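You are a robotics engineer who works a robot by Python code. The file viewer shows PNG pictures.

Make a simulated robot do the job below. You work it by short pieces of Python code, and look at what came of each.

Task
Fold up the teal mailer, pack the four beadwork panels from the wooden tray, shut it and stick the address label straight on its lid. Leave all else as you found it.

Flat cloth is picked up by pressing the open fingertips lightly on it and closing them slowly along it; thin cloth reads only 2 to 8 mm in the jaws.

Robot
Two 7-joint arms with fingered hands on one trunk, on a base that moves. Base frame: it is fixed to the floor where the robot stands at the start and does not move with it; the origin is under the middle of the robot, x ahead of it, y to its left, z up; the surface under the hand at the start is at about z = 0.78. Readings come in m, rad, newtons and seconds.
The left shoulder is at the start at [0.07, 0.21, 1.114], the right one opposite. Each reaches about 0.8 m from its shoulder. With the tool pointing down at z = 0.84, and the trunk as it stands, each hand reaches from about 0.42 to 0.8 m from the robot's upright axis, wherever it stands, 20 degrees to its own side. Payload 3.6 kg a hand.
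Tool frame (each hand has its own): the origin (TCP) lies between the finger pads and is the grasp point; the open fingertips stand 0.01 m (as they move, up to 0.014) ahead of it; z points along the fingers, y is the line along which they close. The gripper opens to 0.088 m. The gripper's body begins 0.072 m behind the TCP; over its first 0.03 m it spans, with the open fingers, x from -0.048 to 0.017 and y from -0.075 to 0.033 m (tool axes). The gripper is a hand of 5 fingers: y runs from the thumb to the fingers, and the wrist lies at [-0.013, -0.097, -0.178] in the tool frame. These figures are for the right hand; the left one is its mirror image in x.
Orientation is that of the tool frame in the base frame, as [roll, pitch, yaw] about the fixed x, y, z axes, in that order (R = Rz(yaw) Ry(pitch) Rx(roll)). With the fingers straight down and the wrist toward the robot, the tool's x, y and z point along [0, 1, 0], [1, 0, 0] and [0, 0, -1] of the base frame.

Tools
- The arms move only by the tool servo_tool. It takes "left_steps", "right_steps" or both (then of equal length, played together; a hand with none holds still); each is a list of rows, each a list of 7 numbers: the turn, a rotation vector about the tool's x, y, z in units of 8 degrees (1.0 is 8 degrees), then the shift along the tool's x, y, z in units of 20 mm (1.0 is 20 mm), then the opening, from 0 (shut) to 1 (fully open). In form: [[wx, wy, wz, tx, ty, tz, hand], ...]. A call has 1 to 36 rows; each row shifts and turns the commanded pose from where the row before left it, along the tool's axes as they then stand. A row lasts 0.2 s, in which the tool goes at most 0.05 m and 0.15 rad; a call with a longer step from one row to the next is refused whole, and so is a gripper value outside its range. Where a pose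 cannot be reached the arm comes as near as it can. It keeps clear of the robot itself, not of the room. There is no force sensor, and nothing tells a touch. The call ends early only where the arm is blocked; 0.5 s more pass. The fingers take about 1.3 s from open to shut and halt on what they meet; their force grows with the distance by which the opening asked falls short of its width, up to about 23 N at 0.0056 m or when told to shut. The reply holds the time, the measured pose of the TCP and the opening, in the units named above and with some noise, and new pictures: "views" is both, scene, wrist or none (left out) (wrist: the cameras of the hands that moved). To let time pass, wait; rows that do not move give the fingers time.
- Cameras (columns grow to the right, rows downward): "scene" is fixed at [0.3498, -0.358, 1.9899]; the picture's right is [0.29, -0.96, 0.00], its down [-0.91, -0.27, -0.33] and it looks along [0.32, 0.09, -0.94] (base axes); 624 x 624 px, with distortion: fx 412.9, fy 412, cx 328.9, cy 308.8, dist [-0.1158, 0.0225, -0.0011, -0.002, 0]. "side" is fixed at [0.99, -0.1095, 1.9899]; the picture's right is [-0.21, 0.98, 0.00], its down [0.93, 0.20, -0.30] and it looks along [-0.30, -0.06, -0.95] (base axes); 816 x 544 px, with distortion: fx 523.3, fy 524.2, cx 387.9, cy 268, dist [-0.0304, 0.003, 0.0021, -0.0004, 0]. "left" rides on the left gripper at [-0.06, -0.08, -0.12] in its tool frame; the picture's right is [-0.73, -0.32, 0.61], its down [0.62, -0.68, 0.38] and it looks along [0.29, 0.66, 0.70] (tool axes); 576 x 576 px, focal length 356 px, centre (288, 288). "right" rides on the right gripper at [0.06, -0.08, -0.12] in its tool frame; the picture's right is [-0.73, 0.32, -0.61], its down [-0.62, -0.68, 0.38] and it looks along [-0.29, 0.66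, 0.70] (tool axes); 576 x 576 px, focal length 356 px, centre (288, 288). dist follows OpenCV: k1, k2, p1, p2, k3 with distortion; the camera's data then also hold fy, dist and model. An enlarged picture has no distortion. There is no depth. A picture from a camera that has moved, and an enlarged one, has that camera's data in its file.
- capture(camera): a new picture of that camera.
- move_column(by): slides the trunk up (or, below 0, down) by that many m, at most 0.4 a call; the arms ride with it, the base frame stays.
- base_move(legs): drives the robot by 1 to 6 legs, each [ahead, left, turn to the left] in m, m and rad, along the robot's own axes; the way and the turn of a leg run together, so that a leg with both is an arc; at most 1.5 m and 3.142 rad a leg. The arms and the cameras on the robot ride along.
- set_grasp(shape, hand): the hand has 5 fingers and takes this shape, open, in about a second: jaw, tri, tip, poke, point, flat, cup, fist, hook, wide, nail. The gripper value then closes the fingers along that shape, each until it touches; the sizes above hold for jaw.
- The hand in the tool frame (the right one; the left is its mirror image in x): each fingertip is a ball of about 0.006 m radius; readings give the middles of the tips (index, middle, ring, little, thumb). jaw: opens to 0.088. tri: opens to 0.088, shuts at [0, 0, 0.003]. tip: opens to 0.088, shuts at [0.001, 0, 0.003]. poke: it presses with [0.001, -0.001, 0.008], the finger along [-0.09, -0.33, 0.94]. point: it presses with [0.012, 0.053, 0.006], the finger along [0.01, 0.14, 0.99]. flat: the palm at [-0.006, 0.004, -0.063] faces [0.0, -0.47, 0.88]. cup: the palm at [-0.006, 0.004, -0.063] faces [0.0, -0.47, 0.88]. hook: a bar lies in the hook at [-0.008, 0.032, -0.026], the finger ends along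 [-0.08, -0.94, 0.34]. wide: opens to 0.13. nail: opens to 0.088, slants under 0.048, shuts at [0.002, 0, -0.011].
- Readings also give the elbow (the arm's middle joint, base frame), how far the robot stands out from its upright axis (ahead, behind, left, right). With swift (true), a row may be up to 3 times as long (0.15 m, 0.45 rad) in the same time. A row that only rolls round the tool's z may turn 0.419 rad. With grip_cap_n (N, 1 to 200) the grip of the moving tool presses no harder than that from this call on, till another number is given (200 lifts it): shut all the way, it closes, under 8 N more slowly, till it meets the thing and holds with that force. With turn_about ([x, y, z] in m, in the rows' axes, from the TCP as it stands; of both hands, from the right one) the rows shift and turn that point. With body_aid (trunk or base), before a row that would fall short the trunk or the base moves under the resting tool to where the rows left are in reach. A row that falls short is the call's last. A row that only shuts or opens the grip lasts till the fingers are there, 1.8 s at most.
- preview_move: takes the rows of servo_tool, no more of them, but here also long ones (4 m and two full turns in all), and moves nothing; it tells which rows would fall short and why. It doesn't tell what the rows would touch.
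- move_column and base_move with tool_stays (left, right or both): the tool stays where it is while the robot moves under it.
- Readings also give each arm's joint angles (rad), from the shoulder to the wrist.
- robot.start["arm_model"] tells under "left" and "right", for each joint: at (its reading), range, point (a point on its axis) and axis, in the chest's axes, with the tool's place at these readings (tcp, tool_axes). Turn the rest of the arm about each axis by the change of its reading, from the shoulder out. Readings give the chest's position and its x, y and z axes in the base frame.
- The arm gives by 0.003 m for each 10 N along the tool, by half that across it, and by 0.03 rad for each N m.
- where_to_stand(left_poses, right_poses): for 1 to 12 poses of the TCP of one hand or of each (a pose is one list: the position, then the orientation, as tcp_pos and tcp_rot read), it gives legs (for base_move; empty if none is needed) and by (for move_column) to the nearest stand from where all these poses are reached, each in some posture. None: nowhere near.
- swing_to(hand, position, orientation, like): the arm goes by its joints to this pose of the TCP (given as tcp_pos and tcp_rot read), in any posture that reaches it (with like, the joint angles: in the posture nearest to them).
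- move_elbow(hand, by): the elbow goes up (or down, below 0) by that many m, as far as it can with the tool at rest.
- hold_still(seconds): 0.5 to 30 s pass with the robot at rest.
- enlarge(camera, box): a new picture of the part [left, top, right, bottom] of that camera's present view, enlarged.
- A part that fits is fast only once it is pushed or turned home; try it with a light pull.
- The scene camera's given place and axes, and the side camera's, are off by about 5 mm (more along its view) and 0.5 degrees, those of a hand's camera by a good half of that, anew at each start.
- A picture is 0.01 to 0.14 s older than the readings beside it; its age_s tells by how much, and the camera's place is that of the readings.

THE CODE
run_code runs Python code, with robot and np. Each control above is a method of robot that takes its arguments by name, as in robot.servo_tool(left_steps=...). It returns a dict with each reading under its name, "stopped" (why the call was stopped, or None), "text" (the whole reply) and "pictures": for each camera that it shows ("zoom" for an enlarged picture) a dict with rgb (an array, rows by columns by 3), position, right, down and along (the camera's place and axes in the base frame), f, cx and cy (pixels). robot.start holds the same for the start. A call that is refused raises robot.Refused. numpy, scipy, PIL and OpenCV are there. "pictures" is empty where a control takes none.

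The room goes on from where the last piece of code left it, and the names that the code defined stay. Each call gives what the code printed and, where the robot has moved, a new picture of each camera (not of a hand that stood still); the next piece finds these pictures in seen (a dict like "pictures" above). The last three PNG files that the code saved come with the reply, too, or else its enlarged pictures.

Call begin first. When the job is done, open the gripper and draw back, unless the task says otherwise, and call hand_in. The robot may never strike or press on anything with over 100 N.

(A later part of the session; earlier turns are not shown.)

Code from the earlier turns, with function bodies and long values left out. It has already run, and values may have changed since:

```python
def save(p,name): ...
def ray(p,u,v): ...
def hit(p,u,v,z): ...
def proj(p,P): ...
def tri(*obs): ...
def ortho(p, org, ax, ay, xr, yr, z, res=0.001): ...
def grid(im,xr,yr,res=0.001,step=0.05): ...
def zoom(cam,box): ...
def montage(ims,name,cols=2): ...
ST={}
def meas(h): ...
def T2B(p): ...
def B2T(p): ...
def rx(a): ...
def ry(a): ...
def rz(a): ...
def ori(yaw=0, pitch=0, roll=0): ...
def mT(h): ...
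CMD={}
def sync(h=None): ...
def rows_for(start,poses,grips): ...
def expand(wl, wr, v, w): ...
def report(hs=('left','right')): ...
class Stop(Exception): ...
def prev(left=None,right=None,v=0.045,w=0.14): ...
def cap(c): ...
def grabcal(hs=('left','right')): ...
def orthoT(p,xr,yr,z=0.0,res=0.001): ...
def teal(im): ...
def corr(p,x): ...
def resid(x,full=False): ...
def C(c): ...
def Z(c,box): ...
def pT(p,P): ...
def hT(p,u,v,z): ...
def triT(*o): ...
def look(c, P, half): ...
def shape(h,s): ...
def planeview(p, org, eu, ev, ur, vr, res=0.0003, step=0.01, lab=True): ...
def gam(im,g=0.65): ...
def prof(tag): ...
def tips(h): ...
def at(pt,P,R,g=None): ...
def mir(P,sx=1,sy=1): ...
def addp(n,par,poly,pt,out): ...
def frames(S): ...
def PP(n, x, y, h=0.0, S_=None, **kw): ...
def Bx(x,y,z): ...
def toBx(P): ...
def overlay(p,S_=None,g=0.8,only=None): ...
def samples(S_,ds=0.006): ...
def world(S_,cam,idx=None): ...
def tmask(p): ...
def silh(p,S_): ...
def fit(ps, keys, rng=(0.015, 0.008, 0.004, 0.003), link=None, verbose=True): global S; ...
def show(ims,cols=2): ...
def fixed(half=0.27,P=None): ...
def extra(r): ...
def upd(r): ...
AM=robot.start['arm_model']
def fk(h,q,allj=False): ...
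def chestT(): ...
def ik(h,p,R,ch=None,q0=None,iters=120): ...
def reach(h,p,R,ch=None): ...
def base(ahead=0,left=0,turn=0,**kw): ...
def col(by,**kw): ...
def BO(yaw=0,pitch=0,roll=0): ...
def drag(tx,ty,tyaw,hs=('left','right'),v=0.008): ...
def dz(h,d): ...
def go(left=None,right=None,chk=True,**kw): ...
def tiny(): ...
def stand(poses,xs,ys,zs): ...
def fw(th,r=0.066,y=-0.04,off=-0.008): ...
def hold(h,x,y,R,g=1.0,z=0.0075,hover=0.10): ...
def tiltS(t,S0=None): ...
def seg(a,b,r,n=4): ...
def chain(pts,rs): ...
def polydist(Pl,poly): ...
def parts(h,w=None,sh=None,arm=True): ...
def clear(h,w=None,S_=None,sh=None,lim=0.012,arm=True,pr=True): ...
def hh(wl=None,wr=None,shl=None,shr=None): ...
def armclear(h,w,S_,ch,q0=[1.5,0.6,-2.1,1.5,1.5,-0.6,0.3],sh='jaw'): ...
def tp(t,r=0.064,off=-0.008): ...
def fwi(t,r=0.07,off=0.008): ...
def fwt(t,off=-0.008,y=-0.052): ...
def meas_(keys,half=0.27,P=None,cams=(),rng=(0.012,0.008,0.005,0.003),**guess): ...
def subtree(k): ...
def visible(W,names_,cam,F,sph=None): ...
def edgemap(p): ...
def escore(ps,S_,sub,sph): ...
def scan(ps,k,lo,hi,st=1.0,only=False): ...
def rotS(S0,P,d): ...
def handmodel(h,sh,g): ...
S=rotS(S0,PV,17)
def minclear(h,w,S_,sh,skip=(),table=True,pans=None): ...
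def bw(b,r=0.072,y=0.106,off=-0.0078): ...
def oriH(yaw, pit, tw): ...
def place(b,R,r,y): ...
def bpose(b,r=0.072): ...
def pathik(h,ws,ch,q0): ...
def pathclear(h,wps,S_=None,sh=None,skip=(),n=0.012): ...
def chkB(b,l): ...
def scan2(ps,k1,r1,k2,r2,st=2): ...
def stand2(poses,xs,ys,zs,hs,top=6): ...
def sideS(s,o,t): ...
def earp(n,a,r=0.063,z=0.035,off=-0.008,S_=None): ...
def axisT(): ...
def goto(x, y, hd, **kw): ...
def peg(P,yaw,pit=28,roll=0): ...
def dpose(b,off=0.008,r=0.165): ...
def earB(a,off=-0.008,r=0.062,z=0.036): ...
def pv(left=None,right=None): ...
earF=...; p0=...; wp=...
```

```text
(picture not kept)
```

```python
go(left=peg((-0.30,-0.05,0.16),-5,15))
r=upd(robot.move_elbow(hand='left',by=0.15)); print(extra(r),B2T(ST['left_elbow'])); sync('left'); report(['left'])
for pit,y0,z in ((26,8,0.036),(18,8,0.04),(12,8,0.042)):
    def earF(a,off=-0.008,r=0.062,z=z,pit=pit,y0=y0):
        yw=np.interp(a,[0,45,90,135],[y0,min(y0,0),-5,-12]); return peg(earp('eFL',a,r,z,off),yw,pit)
    p0=earF(0,-0.024)
    wp=[(p0[0]+[-0.0,0.03,0.12],p0[1]),(p0[0]+[0,-0.01,0.09],),(p0[0]+[-0.005,-0.005,0.04],),p0]
    print(pit,y0,z); pathclear('left',wp); pv(left=wp+[earF(a) for a in (0,45,90,125)])
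tiny()
```

```text
left p [-0.3499 -0.0323  0.1464] err mm [1.1 1.2 0.4] deg [ 0.2 -0.7  0.5] w 0.0 q [-0.08 -0.14 -0.78  2.3  -0.31 -1.41  0.08]
['left hand out of reach, approached as far as the arm can: row 1'] [-0.7162  0.0437  0.1114]
left p [-0.3502 -0.0322  0.1464] err mm [0. 0. 0.] deg [0. 0. 0.] w 0.0 q [-0.08 -0.13 -0.78  2.3  -0.3  -1.41  0.08]
26 8 0.036
left min clear 14.0 mm f0 eFL at 24 / 24
14 rows: left hand would fall short: row 3 (row 3: the arm would meet the robot's body; short by 0.037 m and 0.087 rad; another posture of the arm reaches the last pose; with body_aid the robot looks for a place from which the rows are in 
18 8 0.04
left min clear 13.2 mm f0 eFL at 24 / 24
14 rows: left hand would fall short: row 1, 2, 3 (row 1: the arm would meet the robot's body; short by 0.038 m and 0.07 rad; another posture of the arm reaches the last pose; with body_aid the robot looks for a place from which the rows ar
12 8 0.042
left min clear 13.0 mm f0 eFL at 24 / 24
14 rows: left hand would fall short: row 1, 2, 3 (row 1: the arm would meet the robot's body; short by 0.038 m and 0.07 rad; another posture of the arm reaches the last pose; with body_aid the robot looks for a place from which the rows ar
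at 444 s; pictures: scene, left, side, t047.png
```

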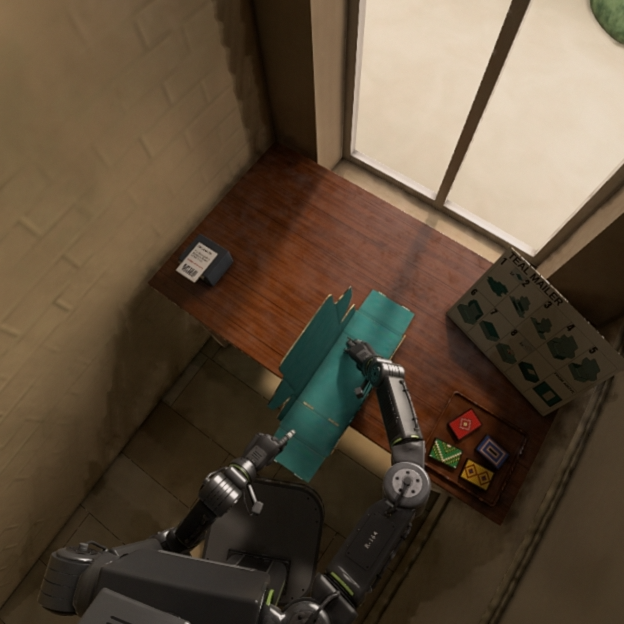

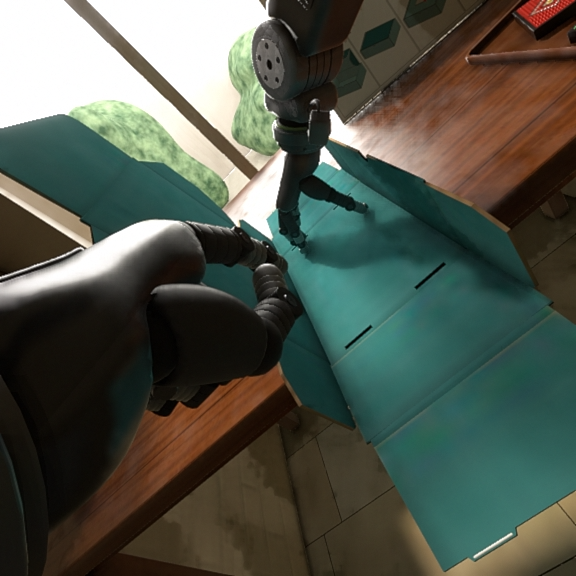

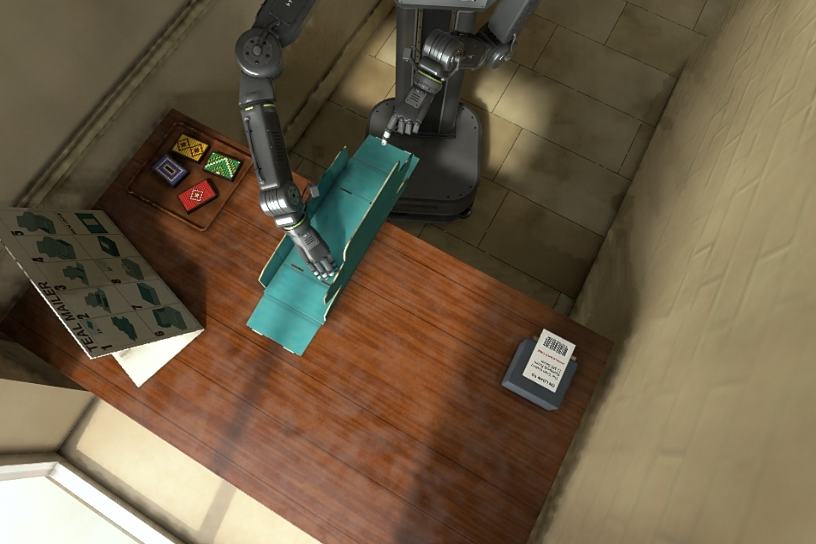

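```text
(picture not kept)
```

```python
print(np.round(AM['left']['range'],2).tolist())
def fam(h,w,ch=None,n=24):
    rng=np.random.default_rng(0); rg=np.array(AM[h]['range']); out=[]
    for i in range(n):
        q0=np.array([rng.uniform(-0.3,2.0),rng.uniform(0,1.5),rng.uniform(-2.3,0),rng.uniform(0.8,2.2),rng.uniform(-2,2),rng.uniform(-1,1),rng.uniform(-1,1.5)])
        q,e,m,el=ik(h,w[0],w[1],ch,q0,iters=14)
        q,e,m,el=ik(h,w[0],w[1],ch,q,iters=14)
        if e<0.003: out.append((el[2],q,m,el))
    out.sort(key=lambda o:o[0])
    for o in out: print(np.round(o[1],2),'m %.2f'%o[2],np.round(o[3],2))
w=peg(earp('eFL',0,0.062,0.04,-0.02),5,18); fam('left',w)
```

```text
[[-1.15, 2.97], [-0.4, 2.57], [-2.57, 2.57], [0.03, 2.51], [-2.86, 2.86], [-1.41, 1.41], [-3.0, 3.0]]
[ 0.1  -0.16 -1.26  1.64 -0.72 -1.23  0.96] m 0.18 [-0.67  0.05  0.12]
[ 0.1  -0.16 -1.26  1.64 -0.71 -1.23  0.96] m 0.18 [-0.67  0.05  0.12]
[-0.04 -0.21 -1.14  1.64 -0.81 -1.12  0.84] m 0.19 [-0.7   0.02  0.12]
[-0.11 -0.24 -1.08  1.64 -0.85 -1.06  0.78] m 0.16 [-0.71  0.    0.12]
[ 0.34 -0.11 -1.47  1.64 -0.54 -1.38  1.18] m 0.03 [-0.62  0.09  0.13]
[ 0.37 -0.1  -1.5   1.64 -0.52 -1.4   1.21] m 0.01 [-0.61  0.09  0.13]
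[-0.29 -0.35 -0.94  1.64 -0.95 -0.9   0.63] m 0.05 [-0.74 -0.04  0.14]
[-0.36 -0.4  -0.88  1.64 -0.98 -0.83  0.56] m 0.00 [-0.75 -0.06  0.15]
at 444 s; pictures: none, as the robot has not moved
```

```python
for yw in (-15,-25,-35):
  for pit in (10,20,30):
    w=peg(earp('eFL',0,0.064,0.042,-0.013),yw,pit)
    q,e,m,el=ik('left',w[0],w[1],None,[1.2,0.3,-1.9,1.6,0.2,-0.8,1.2])
    print(yw,pit,np.round(q,2),'e %.3f m %.2f'%(e,m),np.round(el,2),end=' '); clear('left',w,lim=0.01,arm=False)
```

```text
-15 10 [ 0.85  0.05 -1.72  1.8   0.07 -1.24  1.23] e 0.000 m 0.17 [-0.53  0.18  0.21] left f0/eFL:-2 th/eFL:4
-15 20 [ 0.43  0.1  -1.44  1.8  -0.31 -1.06  0.95] e 0.000 m 0.35 [-0.62  0.16  0.14] left f0/eFL:-3 th/eFL:6
-15 30 [ 0.38  0.14 -1.47  1.74 -0.59 -0.9   1.13] e 0.000 m 0.51 [-0.64  0.16  0.13] left f0/eFL:-3 th/eFL:7
-25 10 [ 0.89  0.12 -1.7   1.81  0.17 -1.06  1.07] e 0.000 m 0.35 [-0.53  0.21  0.22] left f0/eFL:-4 th/eFL:1
-25 20 [ 0.64  0.18 -1.57  1.81 -0.13 -0.92  0.99] e 0.000 m 0.49 [-0.59  0.2   0.17] left f0/eFL:-5 th/eFL:3
-25 30 [ 0.55  0.22 -1.57  1.76 -0.45 -0.75  1.15] e 0.000 m 0.62 [-0.61  0.2   0.15] left f0/eFL:-6 th/eFL:4
-35 10 [ 0.9   0.17 -1.66  1.79  0.31 -0.89  0.83] e 0.000 m 0.52 [-0.53  0.22  0.22] left f0/eFL:-5 th/eFL:-2
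-35 20 [ 0.77  0.23 -1.62  1.78  0.05 -0.73  0.89] e 0.000 m 0.63 [-0.57  0.23  0.19] left f0/eFL:-6 th/eFL:1
-35 30 [ 0.66  0.27 -1.61  1.73 -0.3  -0.55  1.08] e 0.000 m 0.67 [-0.59  0.23  0.18] left f0/eFL:-8 th/eFL:2
at 444 s; pictures: none, as the robot has not moved
```

```python
w=peg((-0.31,-0.06,0.12),-24,25); pathclear('left',[w]); go(left=w)
r=upd(robot.move_elbow(hand='left',by=0.08)); print(B2T(ST['left_elbow'])); sync('left'); report(['left'])
def earF(a,off=-0.008,r=0.062,z=0.038,pit=25):
    yw=np.interp(a,[0,45,90,135],[-18,-18,-18,-20]); return peg(earp('eFL',a,r,z,off),yw,pit)
p0=earF(0,-0.030)
wp=[(p0[0]+[-0.0,0.03,0.085],p0[1]),(p0[0]+[-0.005,-0.005,0.075],),(p0[0]+[-0.005,-0.003,0.03],),p0]
pathclear('left',wp); pv(left=wp+[earF(a) for a in (0,45,90,125)])
for a in (0,20,45,90,125): clear('left',earF(a),{**S,'eFL':a},lim=0.012)
tiny()
```

```text
left min clear 43.2 mm f3 dL at 4 / 5
left p [-0.3486 -0.0294  0.099 ] err mm [ 1.3 -0.3  1.8] deg [-0.1  0.1 -0.1] w 0.0 q [ 0.04  0.28 -0.8   2.22  0.18 -0.95  0.08]
[-0.6536  0.2929  0.1921]
left p [-0.3485 -0.0292  0.0987] err mm [0. 0. 0.] deg [0. 0. 0.] w 0.0 q [ 0.59  0.56 -1.37  2.22 -0.03 -0.9   0.84]
left min clear 5.2 mm f1 eFL at 20 / 20
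13 rows: every row is in reach
left f0/eFL:-8 th/eFL:2
left f0/eFL:-4 th/eFL:7
left f0/eFL:0
left f0/eFL:0
left f0/eFL:0
at 447 s; pictures: scene, left, side, t048.png
```

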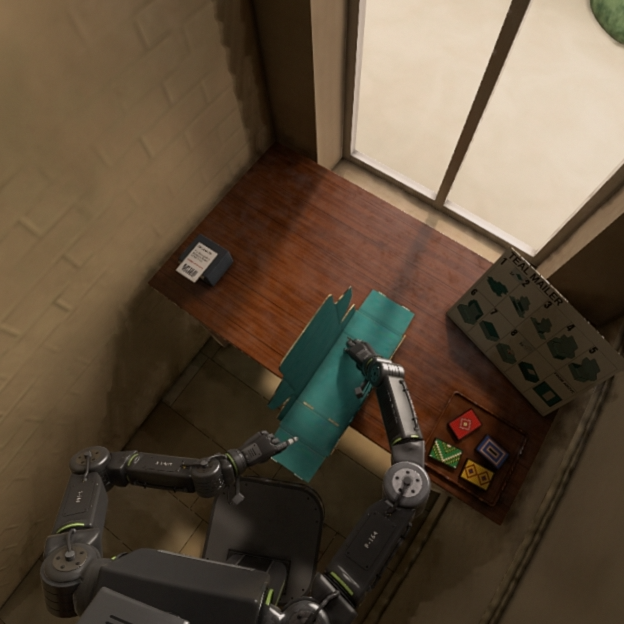

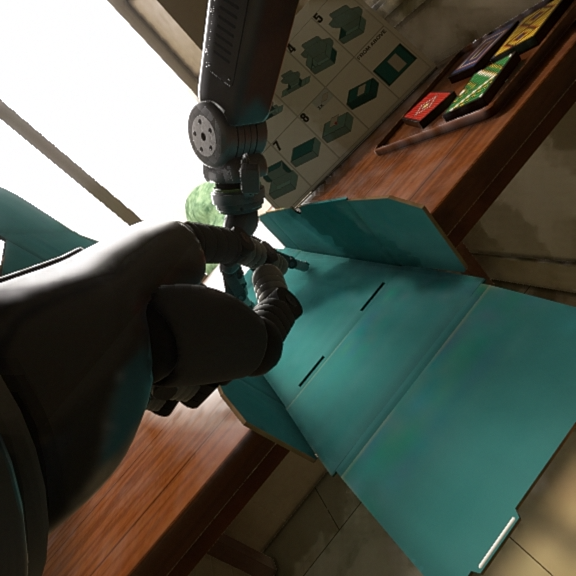

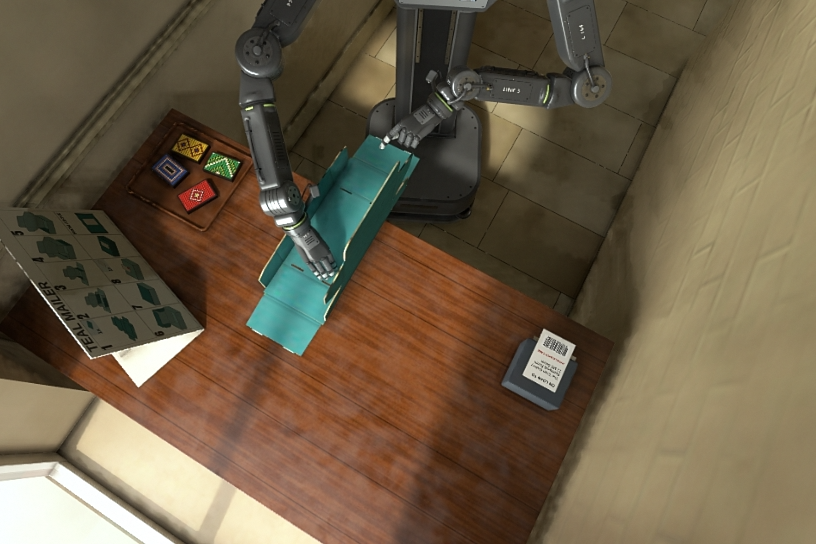

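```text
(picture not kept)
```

```python
go(left=wp,v=0.02)
go(left=[earF(0,-0.016)]+[earF(a) for a in (10,25,38,50)],v=0.008)
Pn=Bx(0,0.10,0.04)
ps=fixed(0.2,Pn)+[C('left')]; scan(ps,'eFL',25,75); scan(ps,'F',78,105)
show([overlay(p) for p in ps])
```

```text
left p [-0.3239 -0.1571  0.0124] err mm [-2.7 -0.  -2.1] deg [0.1 0.2 0. ] w 0.0 q [ 0.42  0.1  -1.48  1.73 -0.43 -0.93  1.03]
left p [-0.3074 -0.0846  0.0175] err mm [-1.3  0.1 -2. ] deg [ 0.2  0.2 -0. ] w 0.0804 q [ 0.51  0.29 -1.44  1.83 -0.31 -0.85  1.02]
eFL=46.0(0.12/0.07) F=97.0(0.23/0.14)
at 453 s; pictures: scene, left, side, v049.png
```

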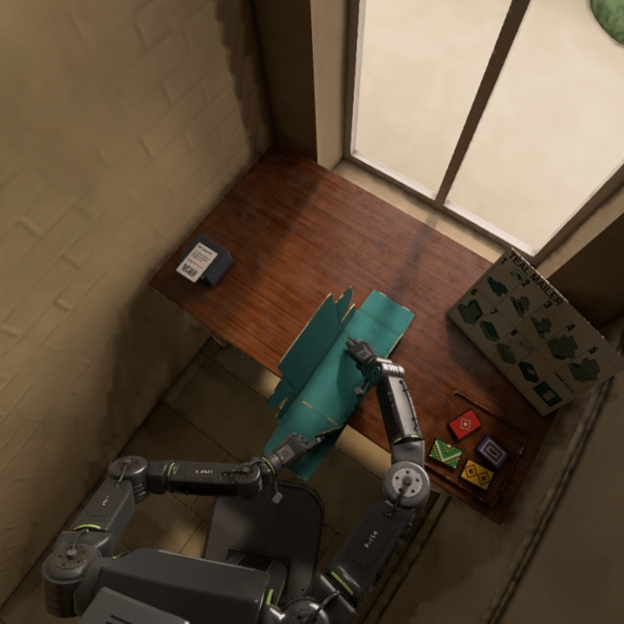

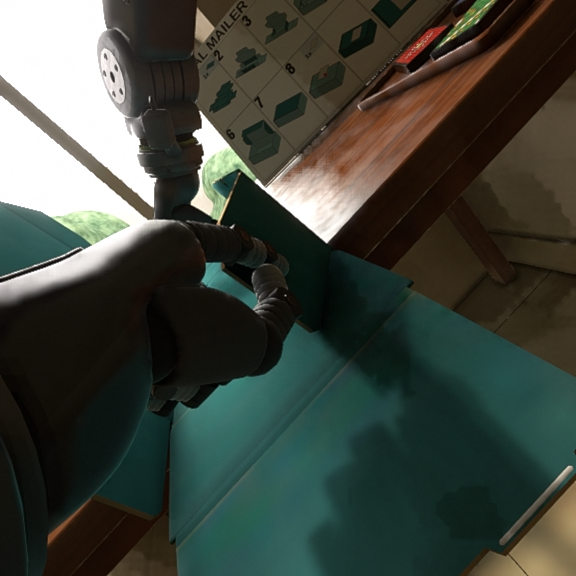

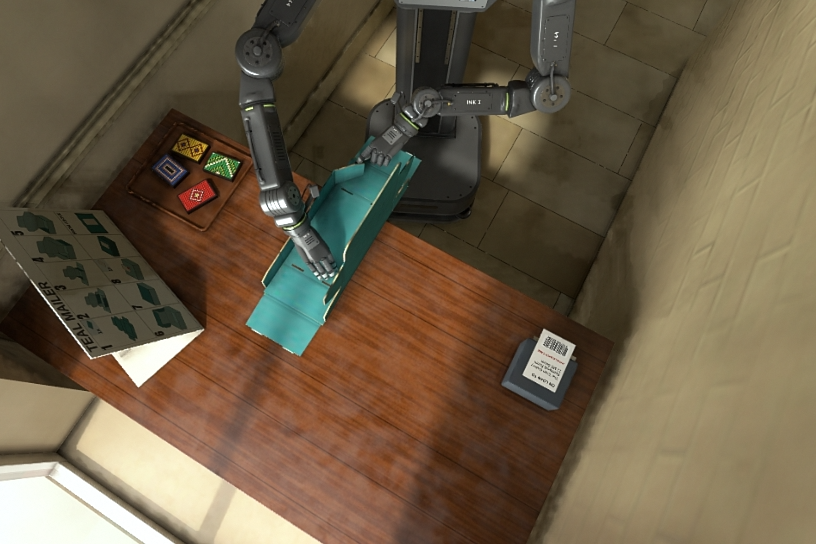

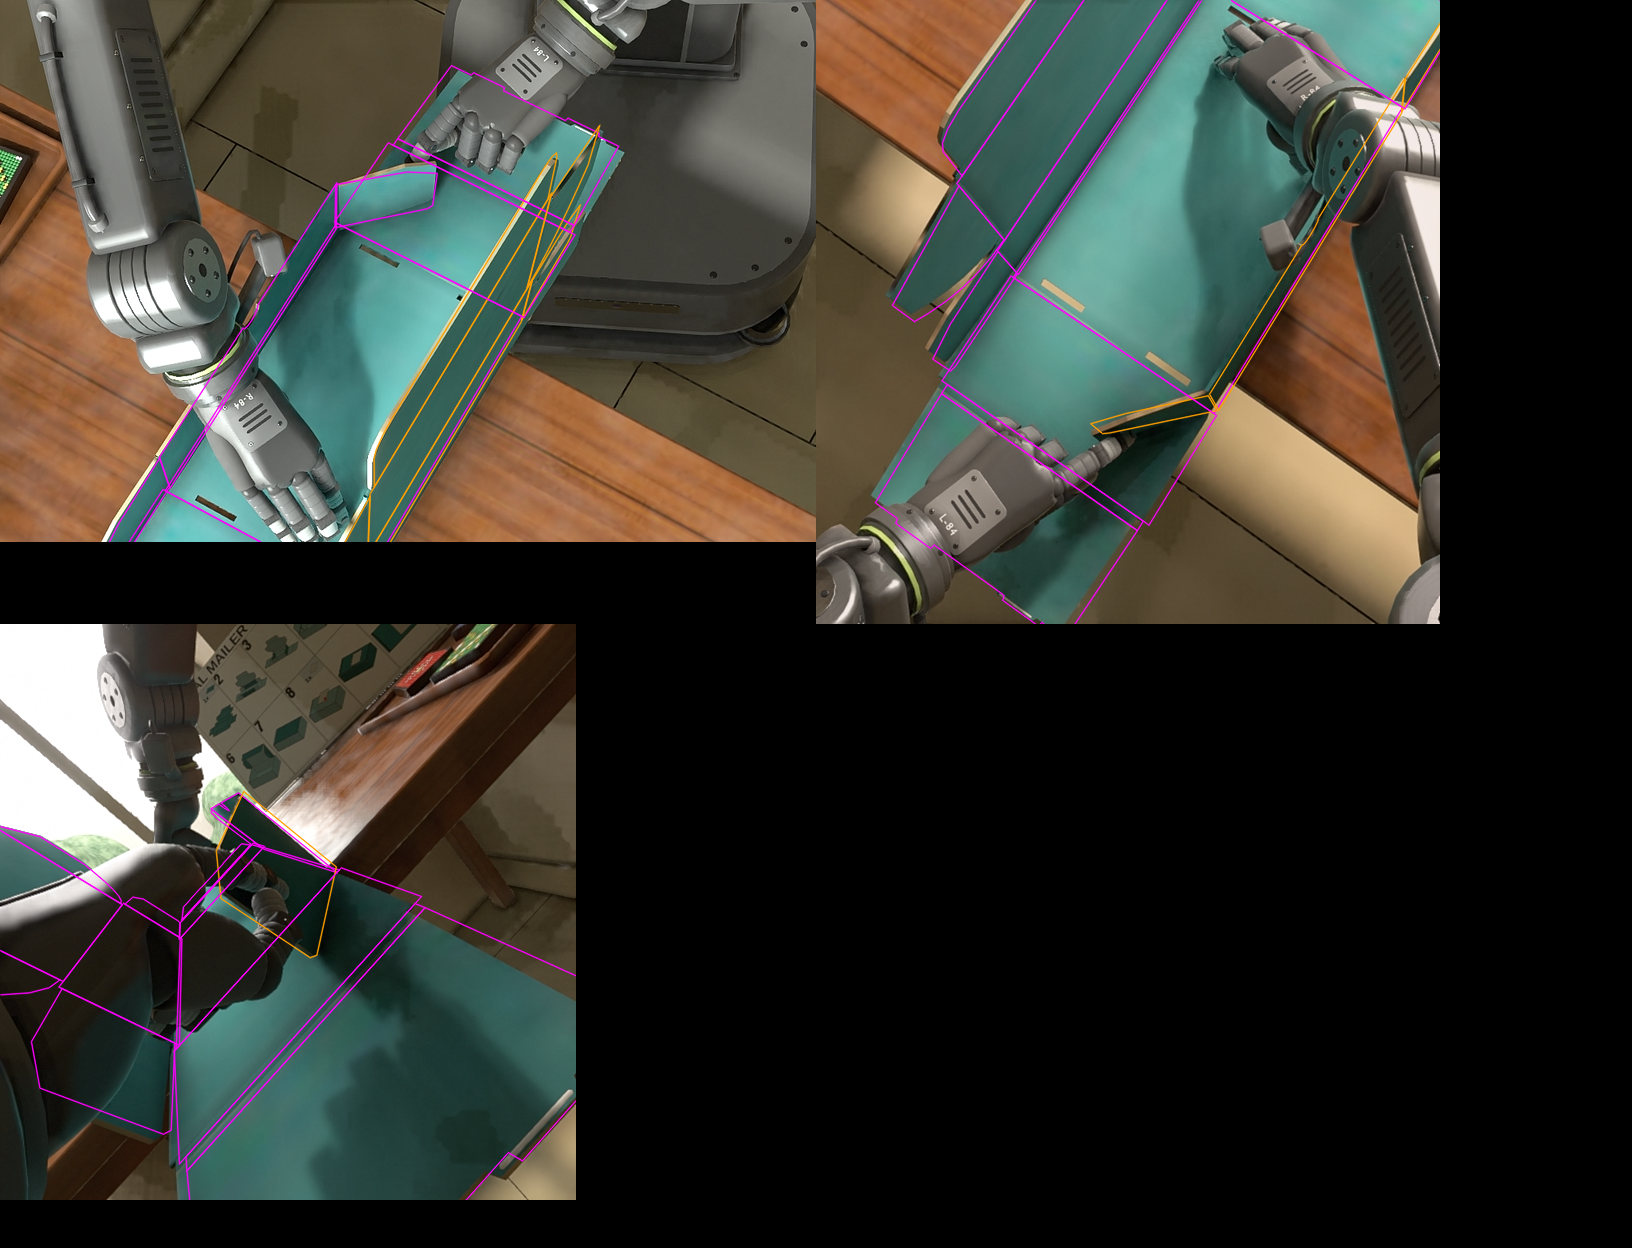

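```python
S.update(F=91)
fit(ps[:2],['x','y','yaw'],rng=(0.006,0.004,0.003))
go(left=[earF(a,z=z) for a,z in ((55,0.034),(68,0.03),(82,0.03),(95,0.03))],v=0.008)
ps=fixed(0.2,Pn)+[C('left')]; S['eFL']=90; scan2(ps,'F',(82,100),'eFL',(76,104))
show([overlay(p) for p in ps])
```

```text
{'x': -0.0953, 'y': -0.0648, 'yaw': 90.0} n 317 med mm 0.84
left p [-0.263  -0.0567  0.0055] err mm [-1.9 -0.1 -2.1] deg [0.  0.1 0.1] w 0.0 q [ 0.58  0.27 -1.41  1.68 -0.22 -0.71  1.01]
[(0.31, 92.0, 92.0), (0.3, 90.0, 92.0), (0.3, 92.0, 94.0)]
at 456 s; pictures: scene, left, side, v050.png
```

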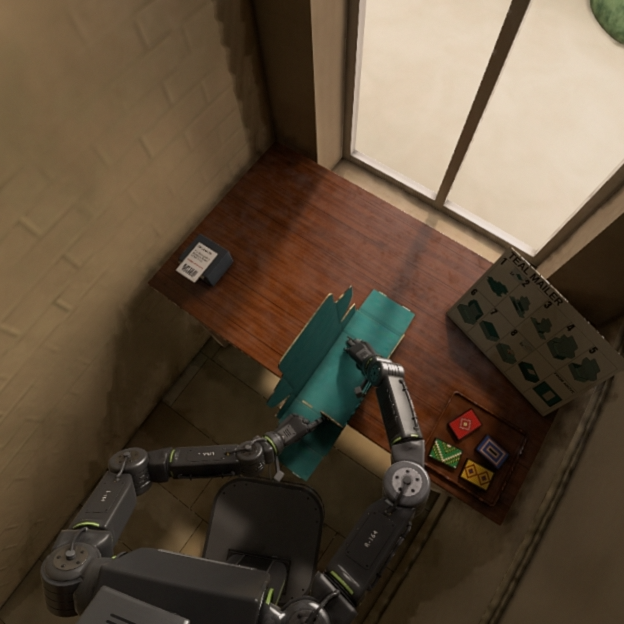

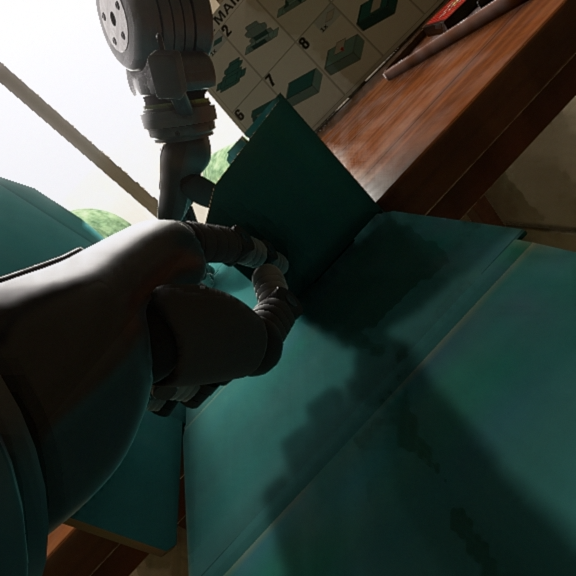

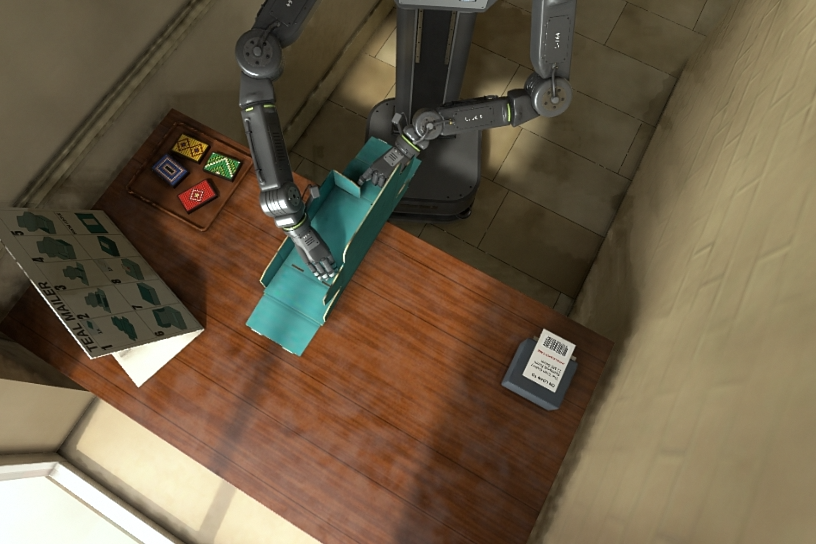

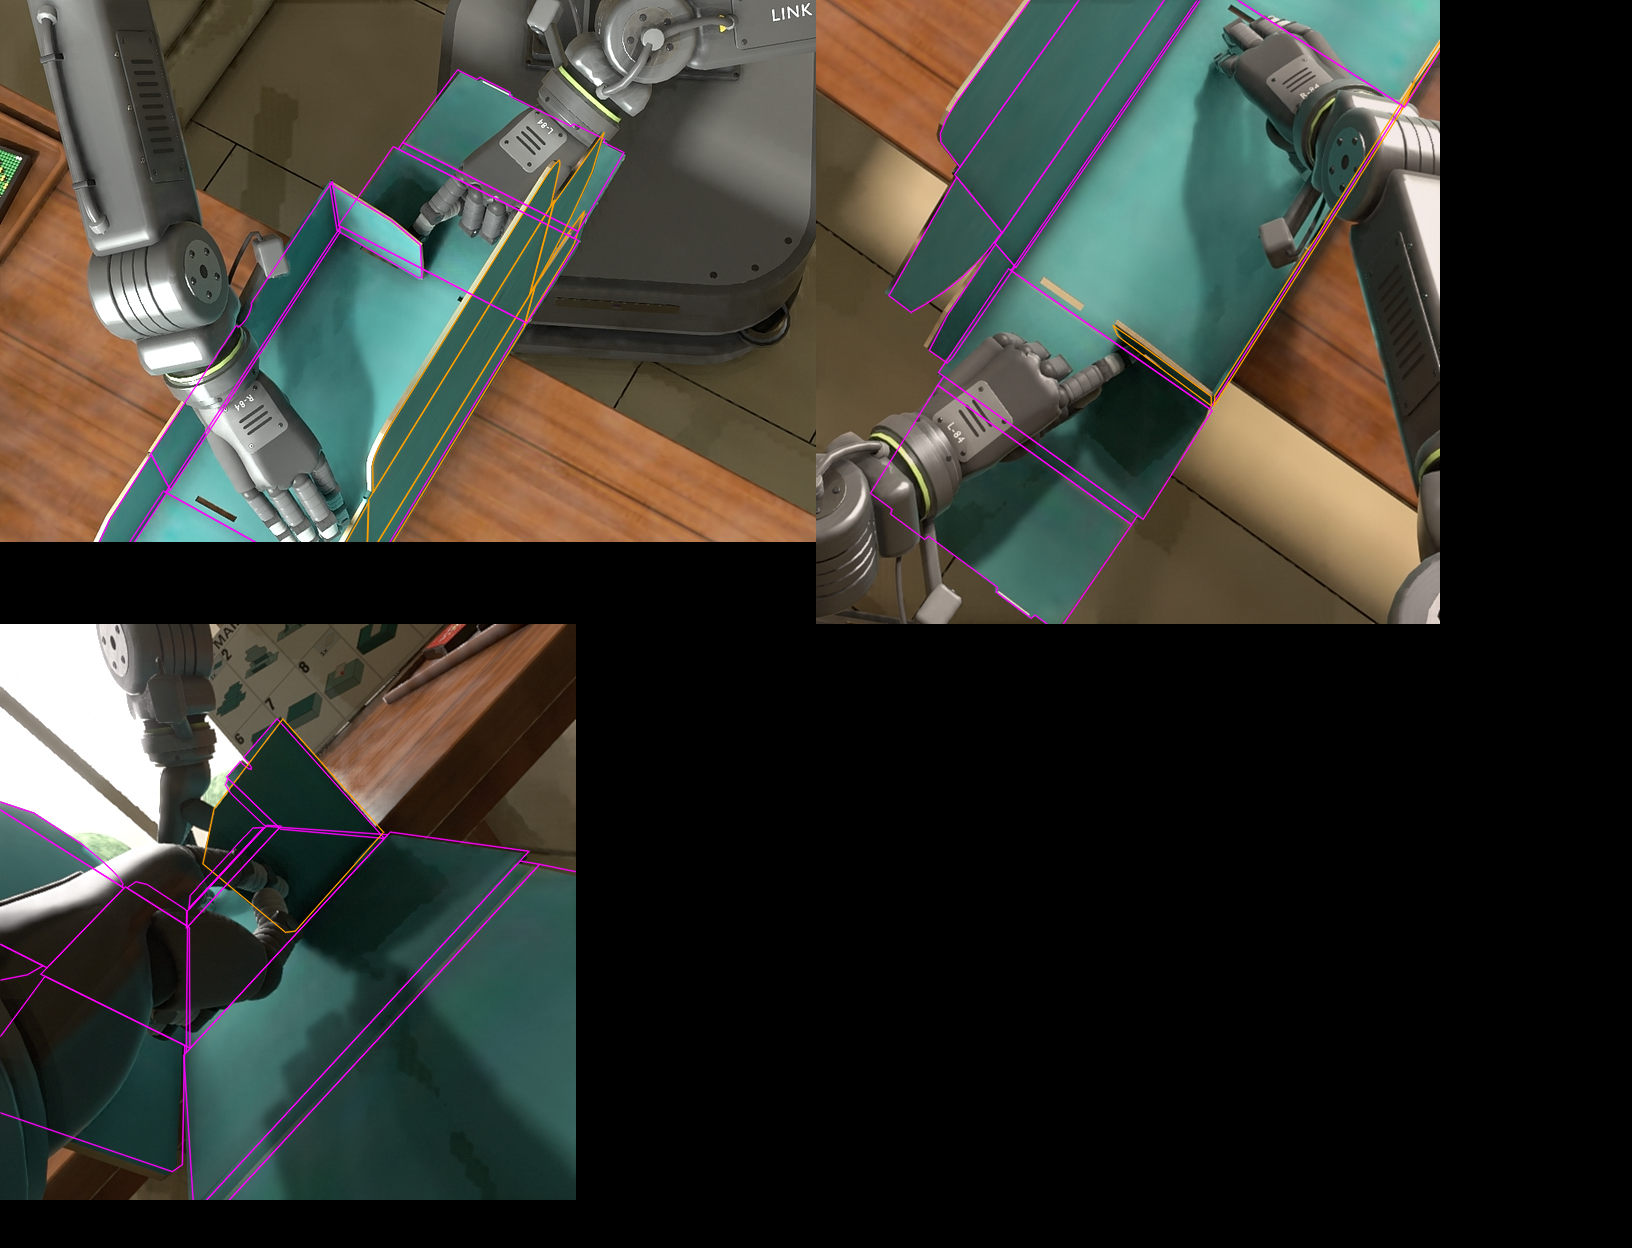

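```python
S.update(F=90)
go(left=[earF(a,z=0.032) for a in (108,118,125)],v=0.008)
ps=fixed(0.2,Pn)+[C('left')]; scan2(ps,'F',(78,96),'eFL',(110,130)); ims=[overlay(p) for p in ps[:2]]
go(left=[earF(a,z=0.034,off=o) for a,o in ((110,-0.008),(90,-0.012))]+[peg((-0.285,-0.075,0.05),-18,25),peg((-0.32,-0.05,0.06),-22,25)],v=0.012)
ps=fixed(0.2,Pn)+[C('left')]; scan2(ps,'F',(78,96),'eFL',(60,110))
show(ims+[overlay(p) for p in ps])
```

```text
left p [-0.2307 -0.0626  0.0092] err mm [-1.7  0.6 -1.5] deg [0.2 0.2 0.4] w 0.0 q [ 0.67  0.2  -1.43  1.55 -0.16 -0.66  1.01]
[(0.3, 90.0, 122.0), (0.29, 90.0, 124.0), (0.29, 90.0, 120.0)]
left p [-0.363  -0.0212  0.0363] err mm [-2.1 -0.6 -0.9] deg [-0.1  0.   0. ] w 0.0 q [ 0.51  0.59 -1.44  2.1  -0.26 -0.78  0.99]
[(0.32, 90.0, 80.0), (0.3, 90.0, 78.0), (0.29, 90.0, 82.0)]
at 461 s; pictures: scene, left, side, v051.png
```

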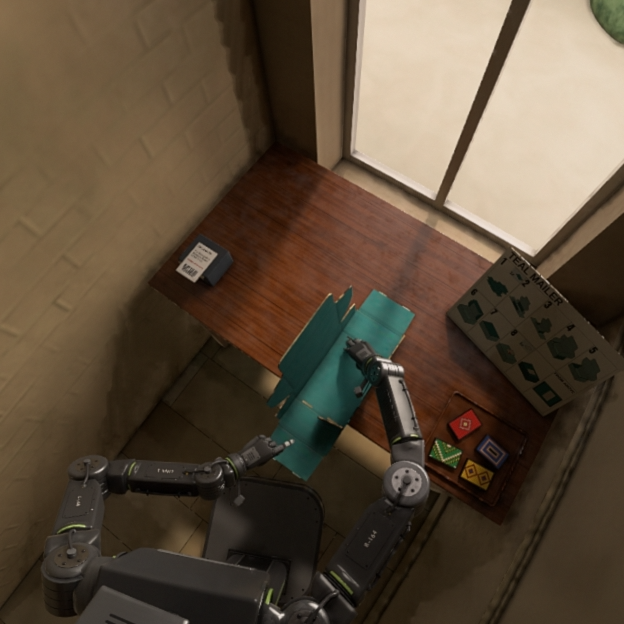

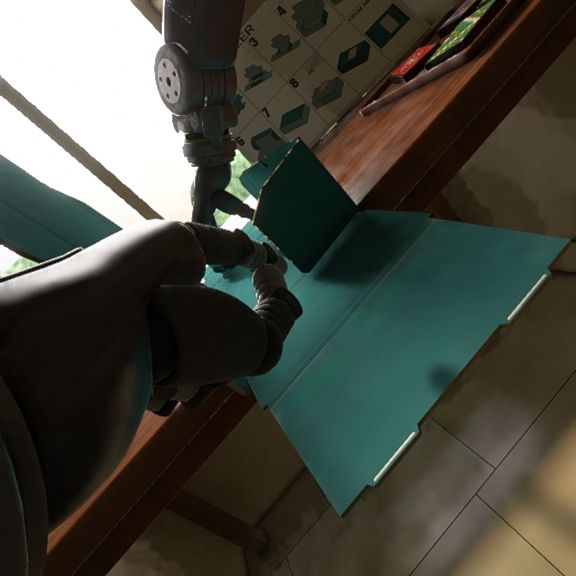

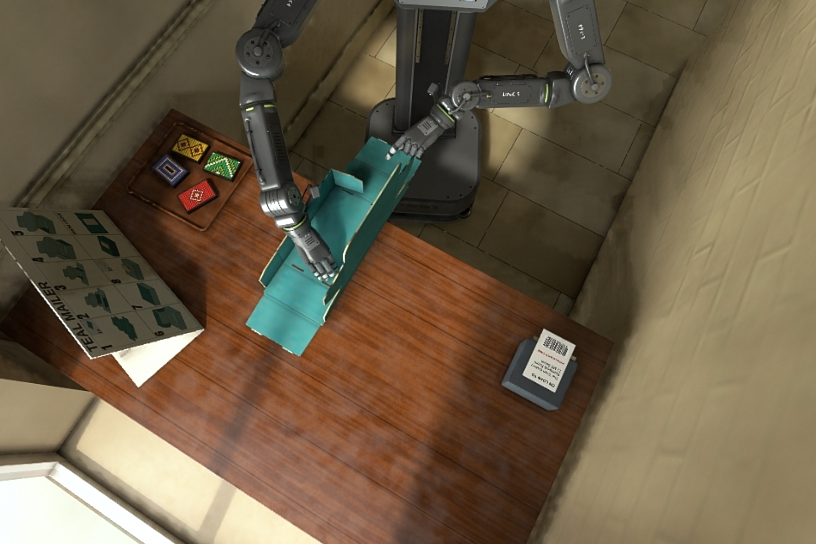

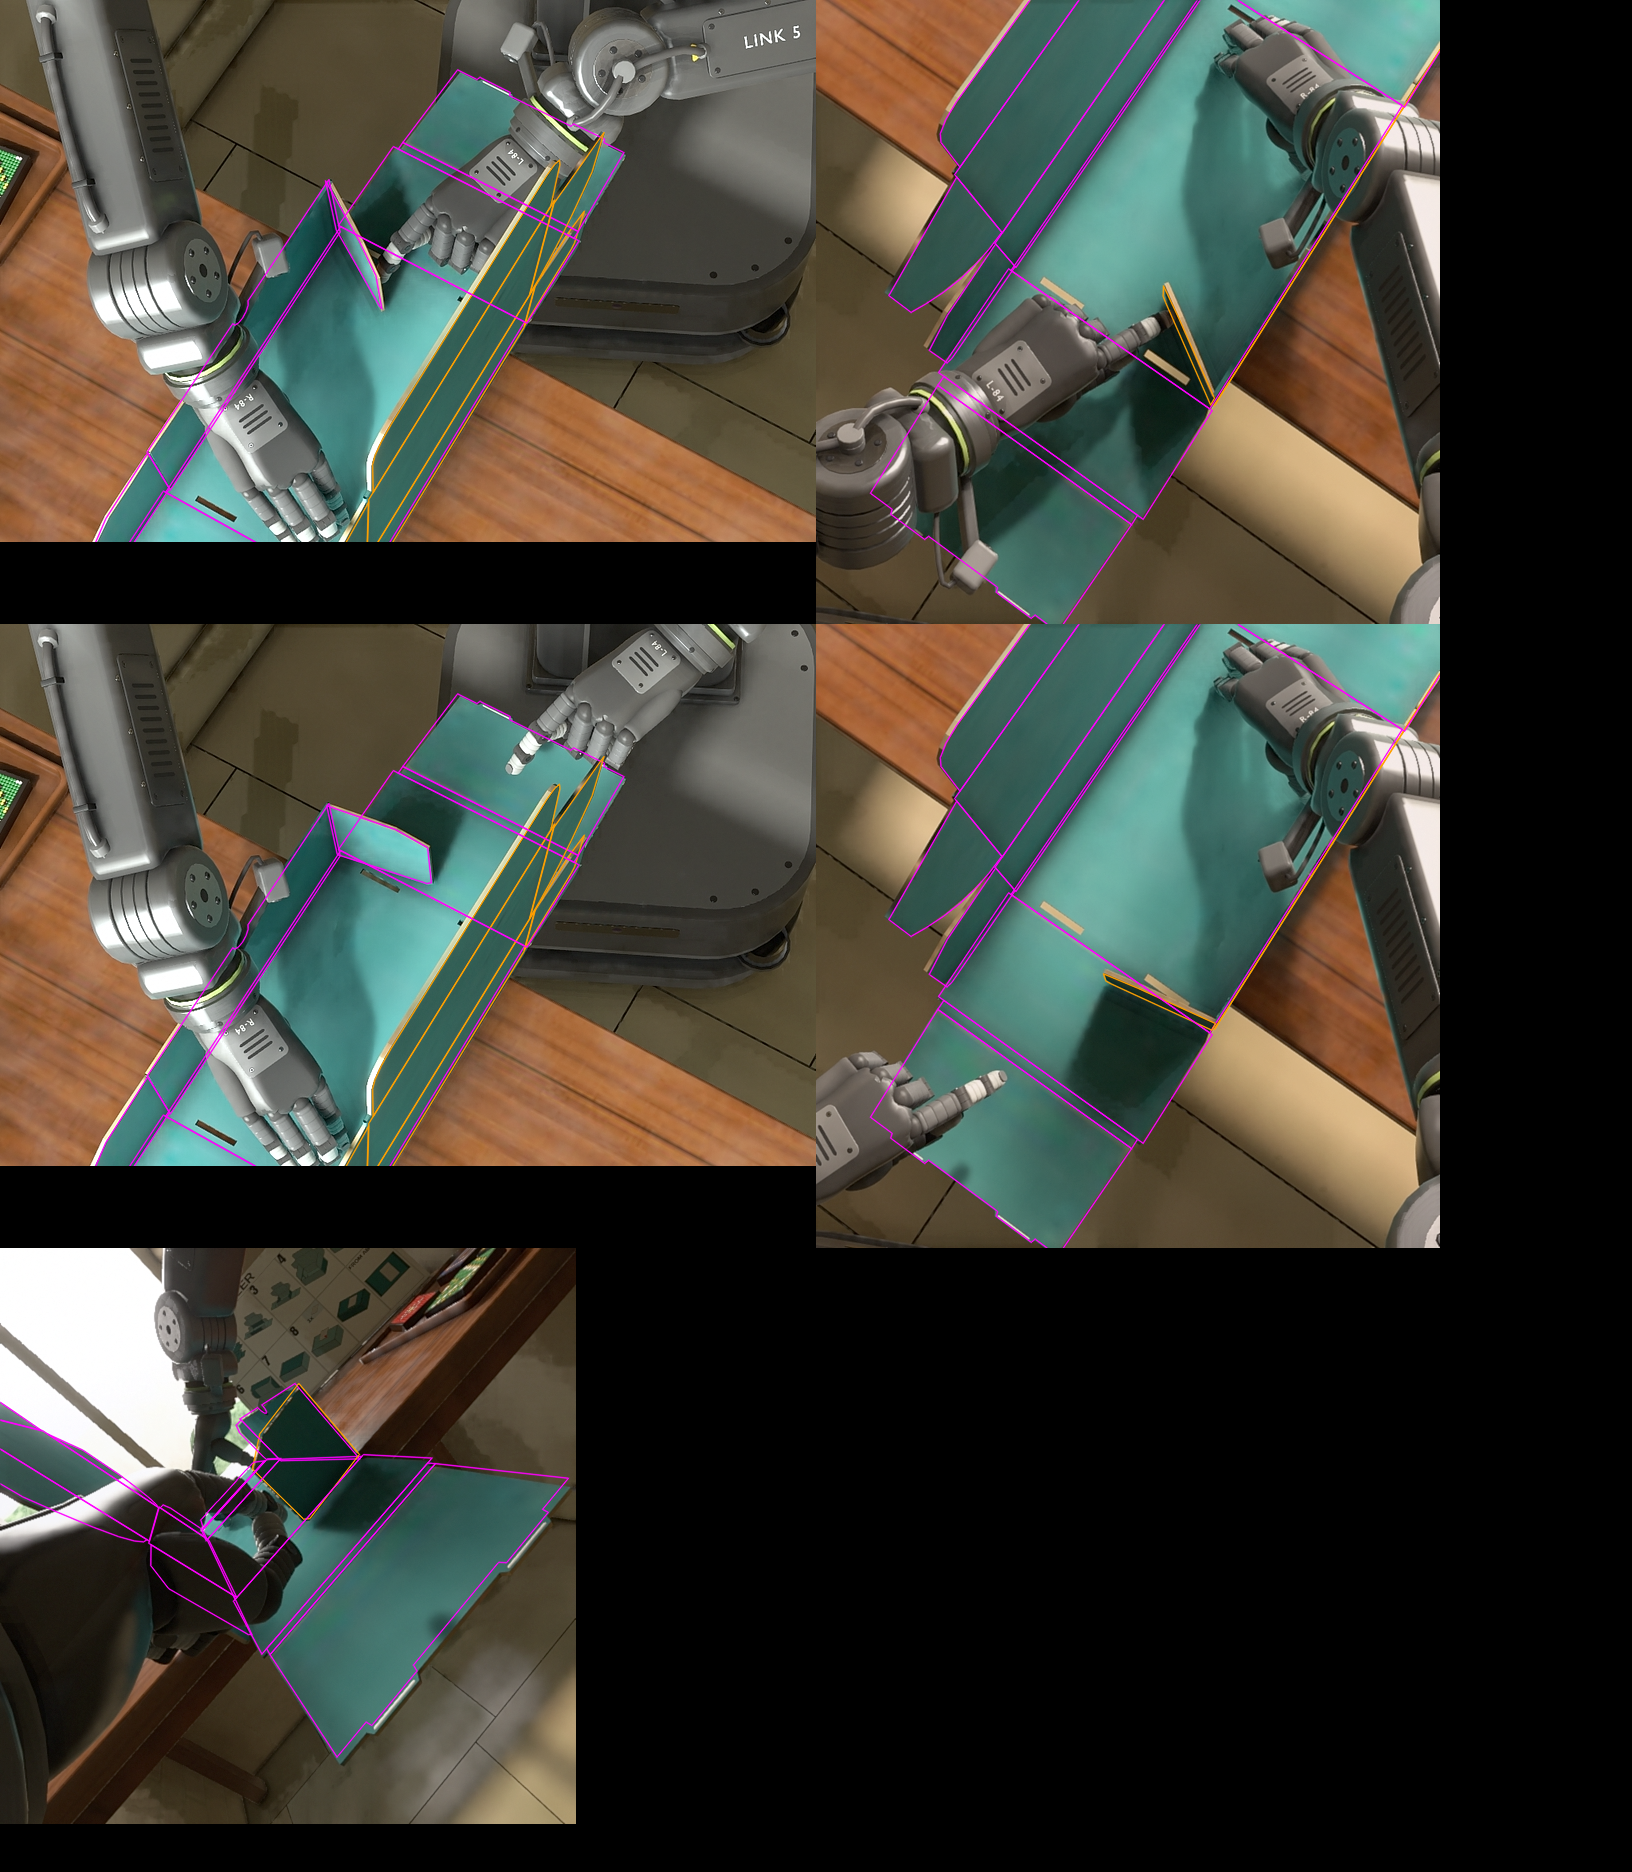

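```python
def earB(a,off=-0.008,r=0.062,z=0.026,S_=None):
    yw=np.interp(a,[0,45,90,135],[-35,-25,-8,12]); return peg(earp('eBL',a,r,z,off,S_),yw,24)
p0=earB(0,-0.022)
wp=[peg((-0.335,0.0,0.05),-28,25),(p0[0]+[-0.05,0,0.01],p0[1]),p0]
pathclear('left',wp)
S2={**S,'B':90}
arc=[earB(0,-0.009)]+[earB(a,S_=S2) for a in (10,25,40,55,70,85,95)]
if pv(left=wp+arc+[earB(a,S_=S2) for a in (110,125)]):
    go(left=wp,v=0.02); go(left=arc,v=0.008)
    ps=fixed(0.2,Pn)+[C('left')]; S['eBL']=90; S['lid']=0; scan2(ps[1:],'B',(80,98),'eBL',(76,104))
    show([overlay(p) for p in ps])
for a in (110,125): clear('left',earB(a,S_=S2),{**S2,'eBL':a},lim=0.012)
```

```text
left min clear 14.1 mm f0 eBL at 14 / 15
16 rows: every row is in reach
left p [-0.3131  0.0796  0.0024] err mm [-1.8  0.  -0.7] deg [-0.1 -0.  -0.1] w 0.0 q [ 0.88  0.72 -1.65  1.76  0.07 -0.18  0.91]
left p [-0.2672 -0.0286  0.0058] err mm [-1.   0.2  0.3] deg [-0.2  0.   0.1] w 0.0808 q [ 0.5   0.27 -1.35  1.72 -0.35 -0.9   1.12]
[(0.16, 98.0, 96.0), (0.16, 98.0, 98.0), (0.16, 98.0, 94.0)]
left f0/eBL:0
left f0/eBL:0
at 468 s; pictures: scene, left, side, v052.png
```

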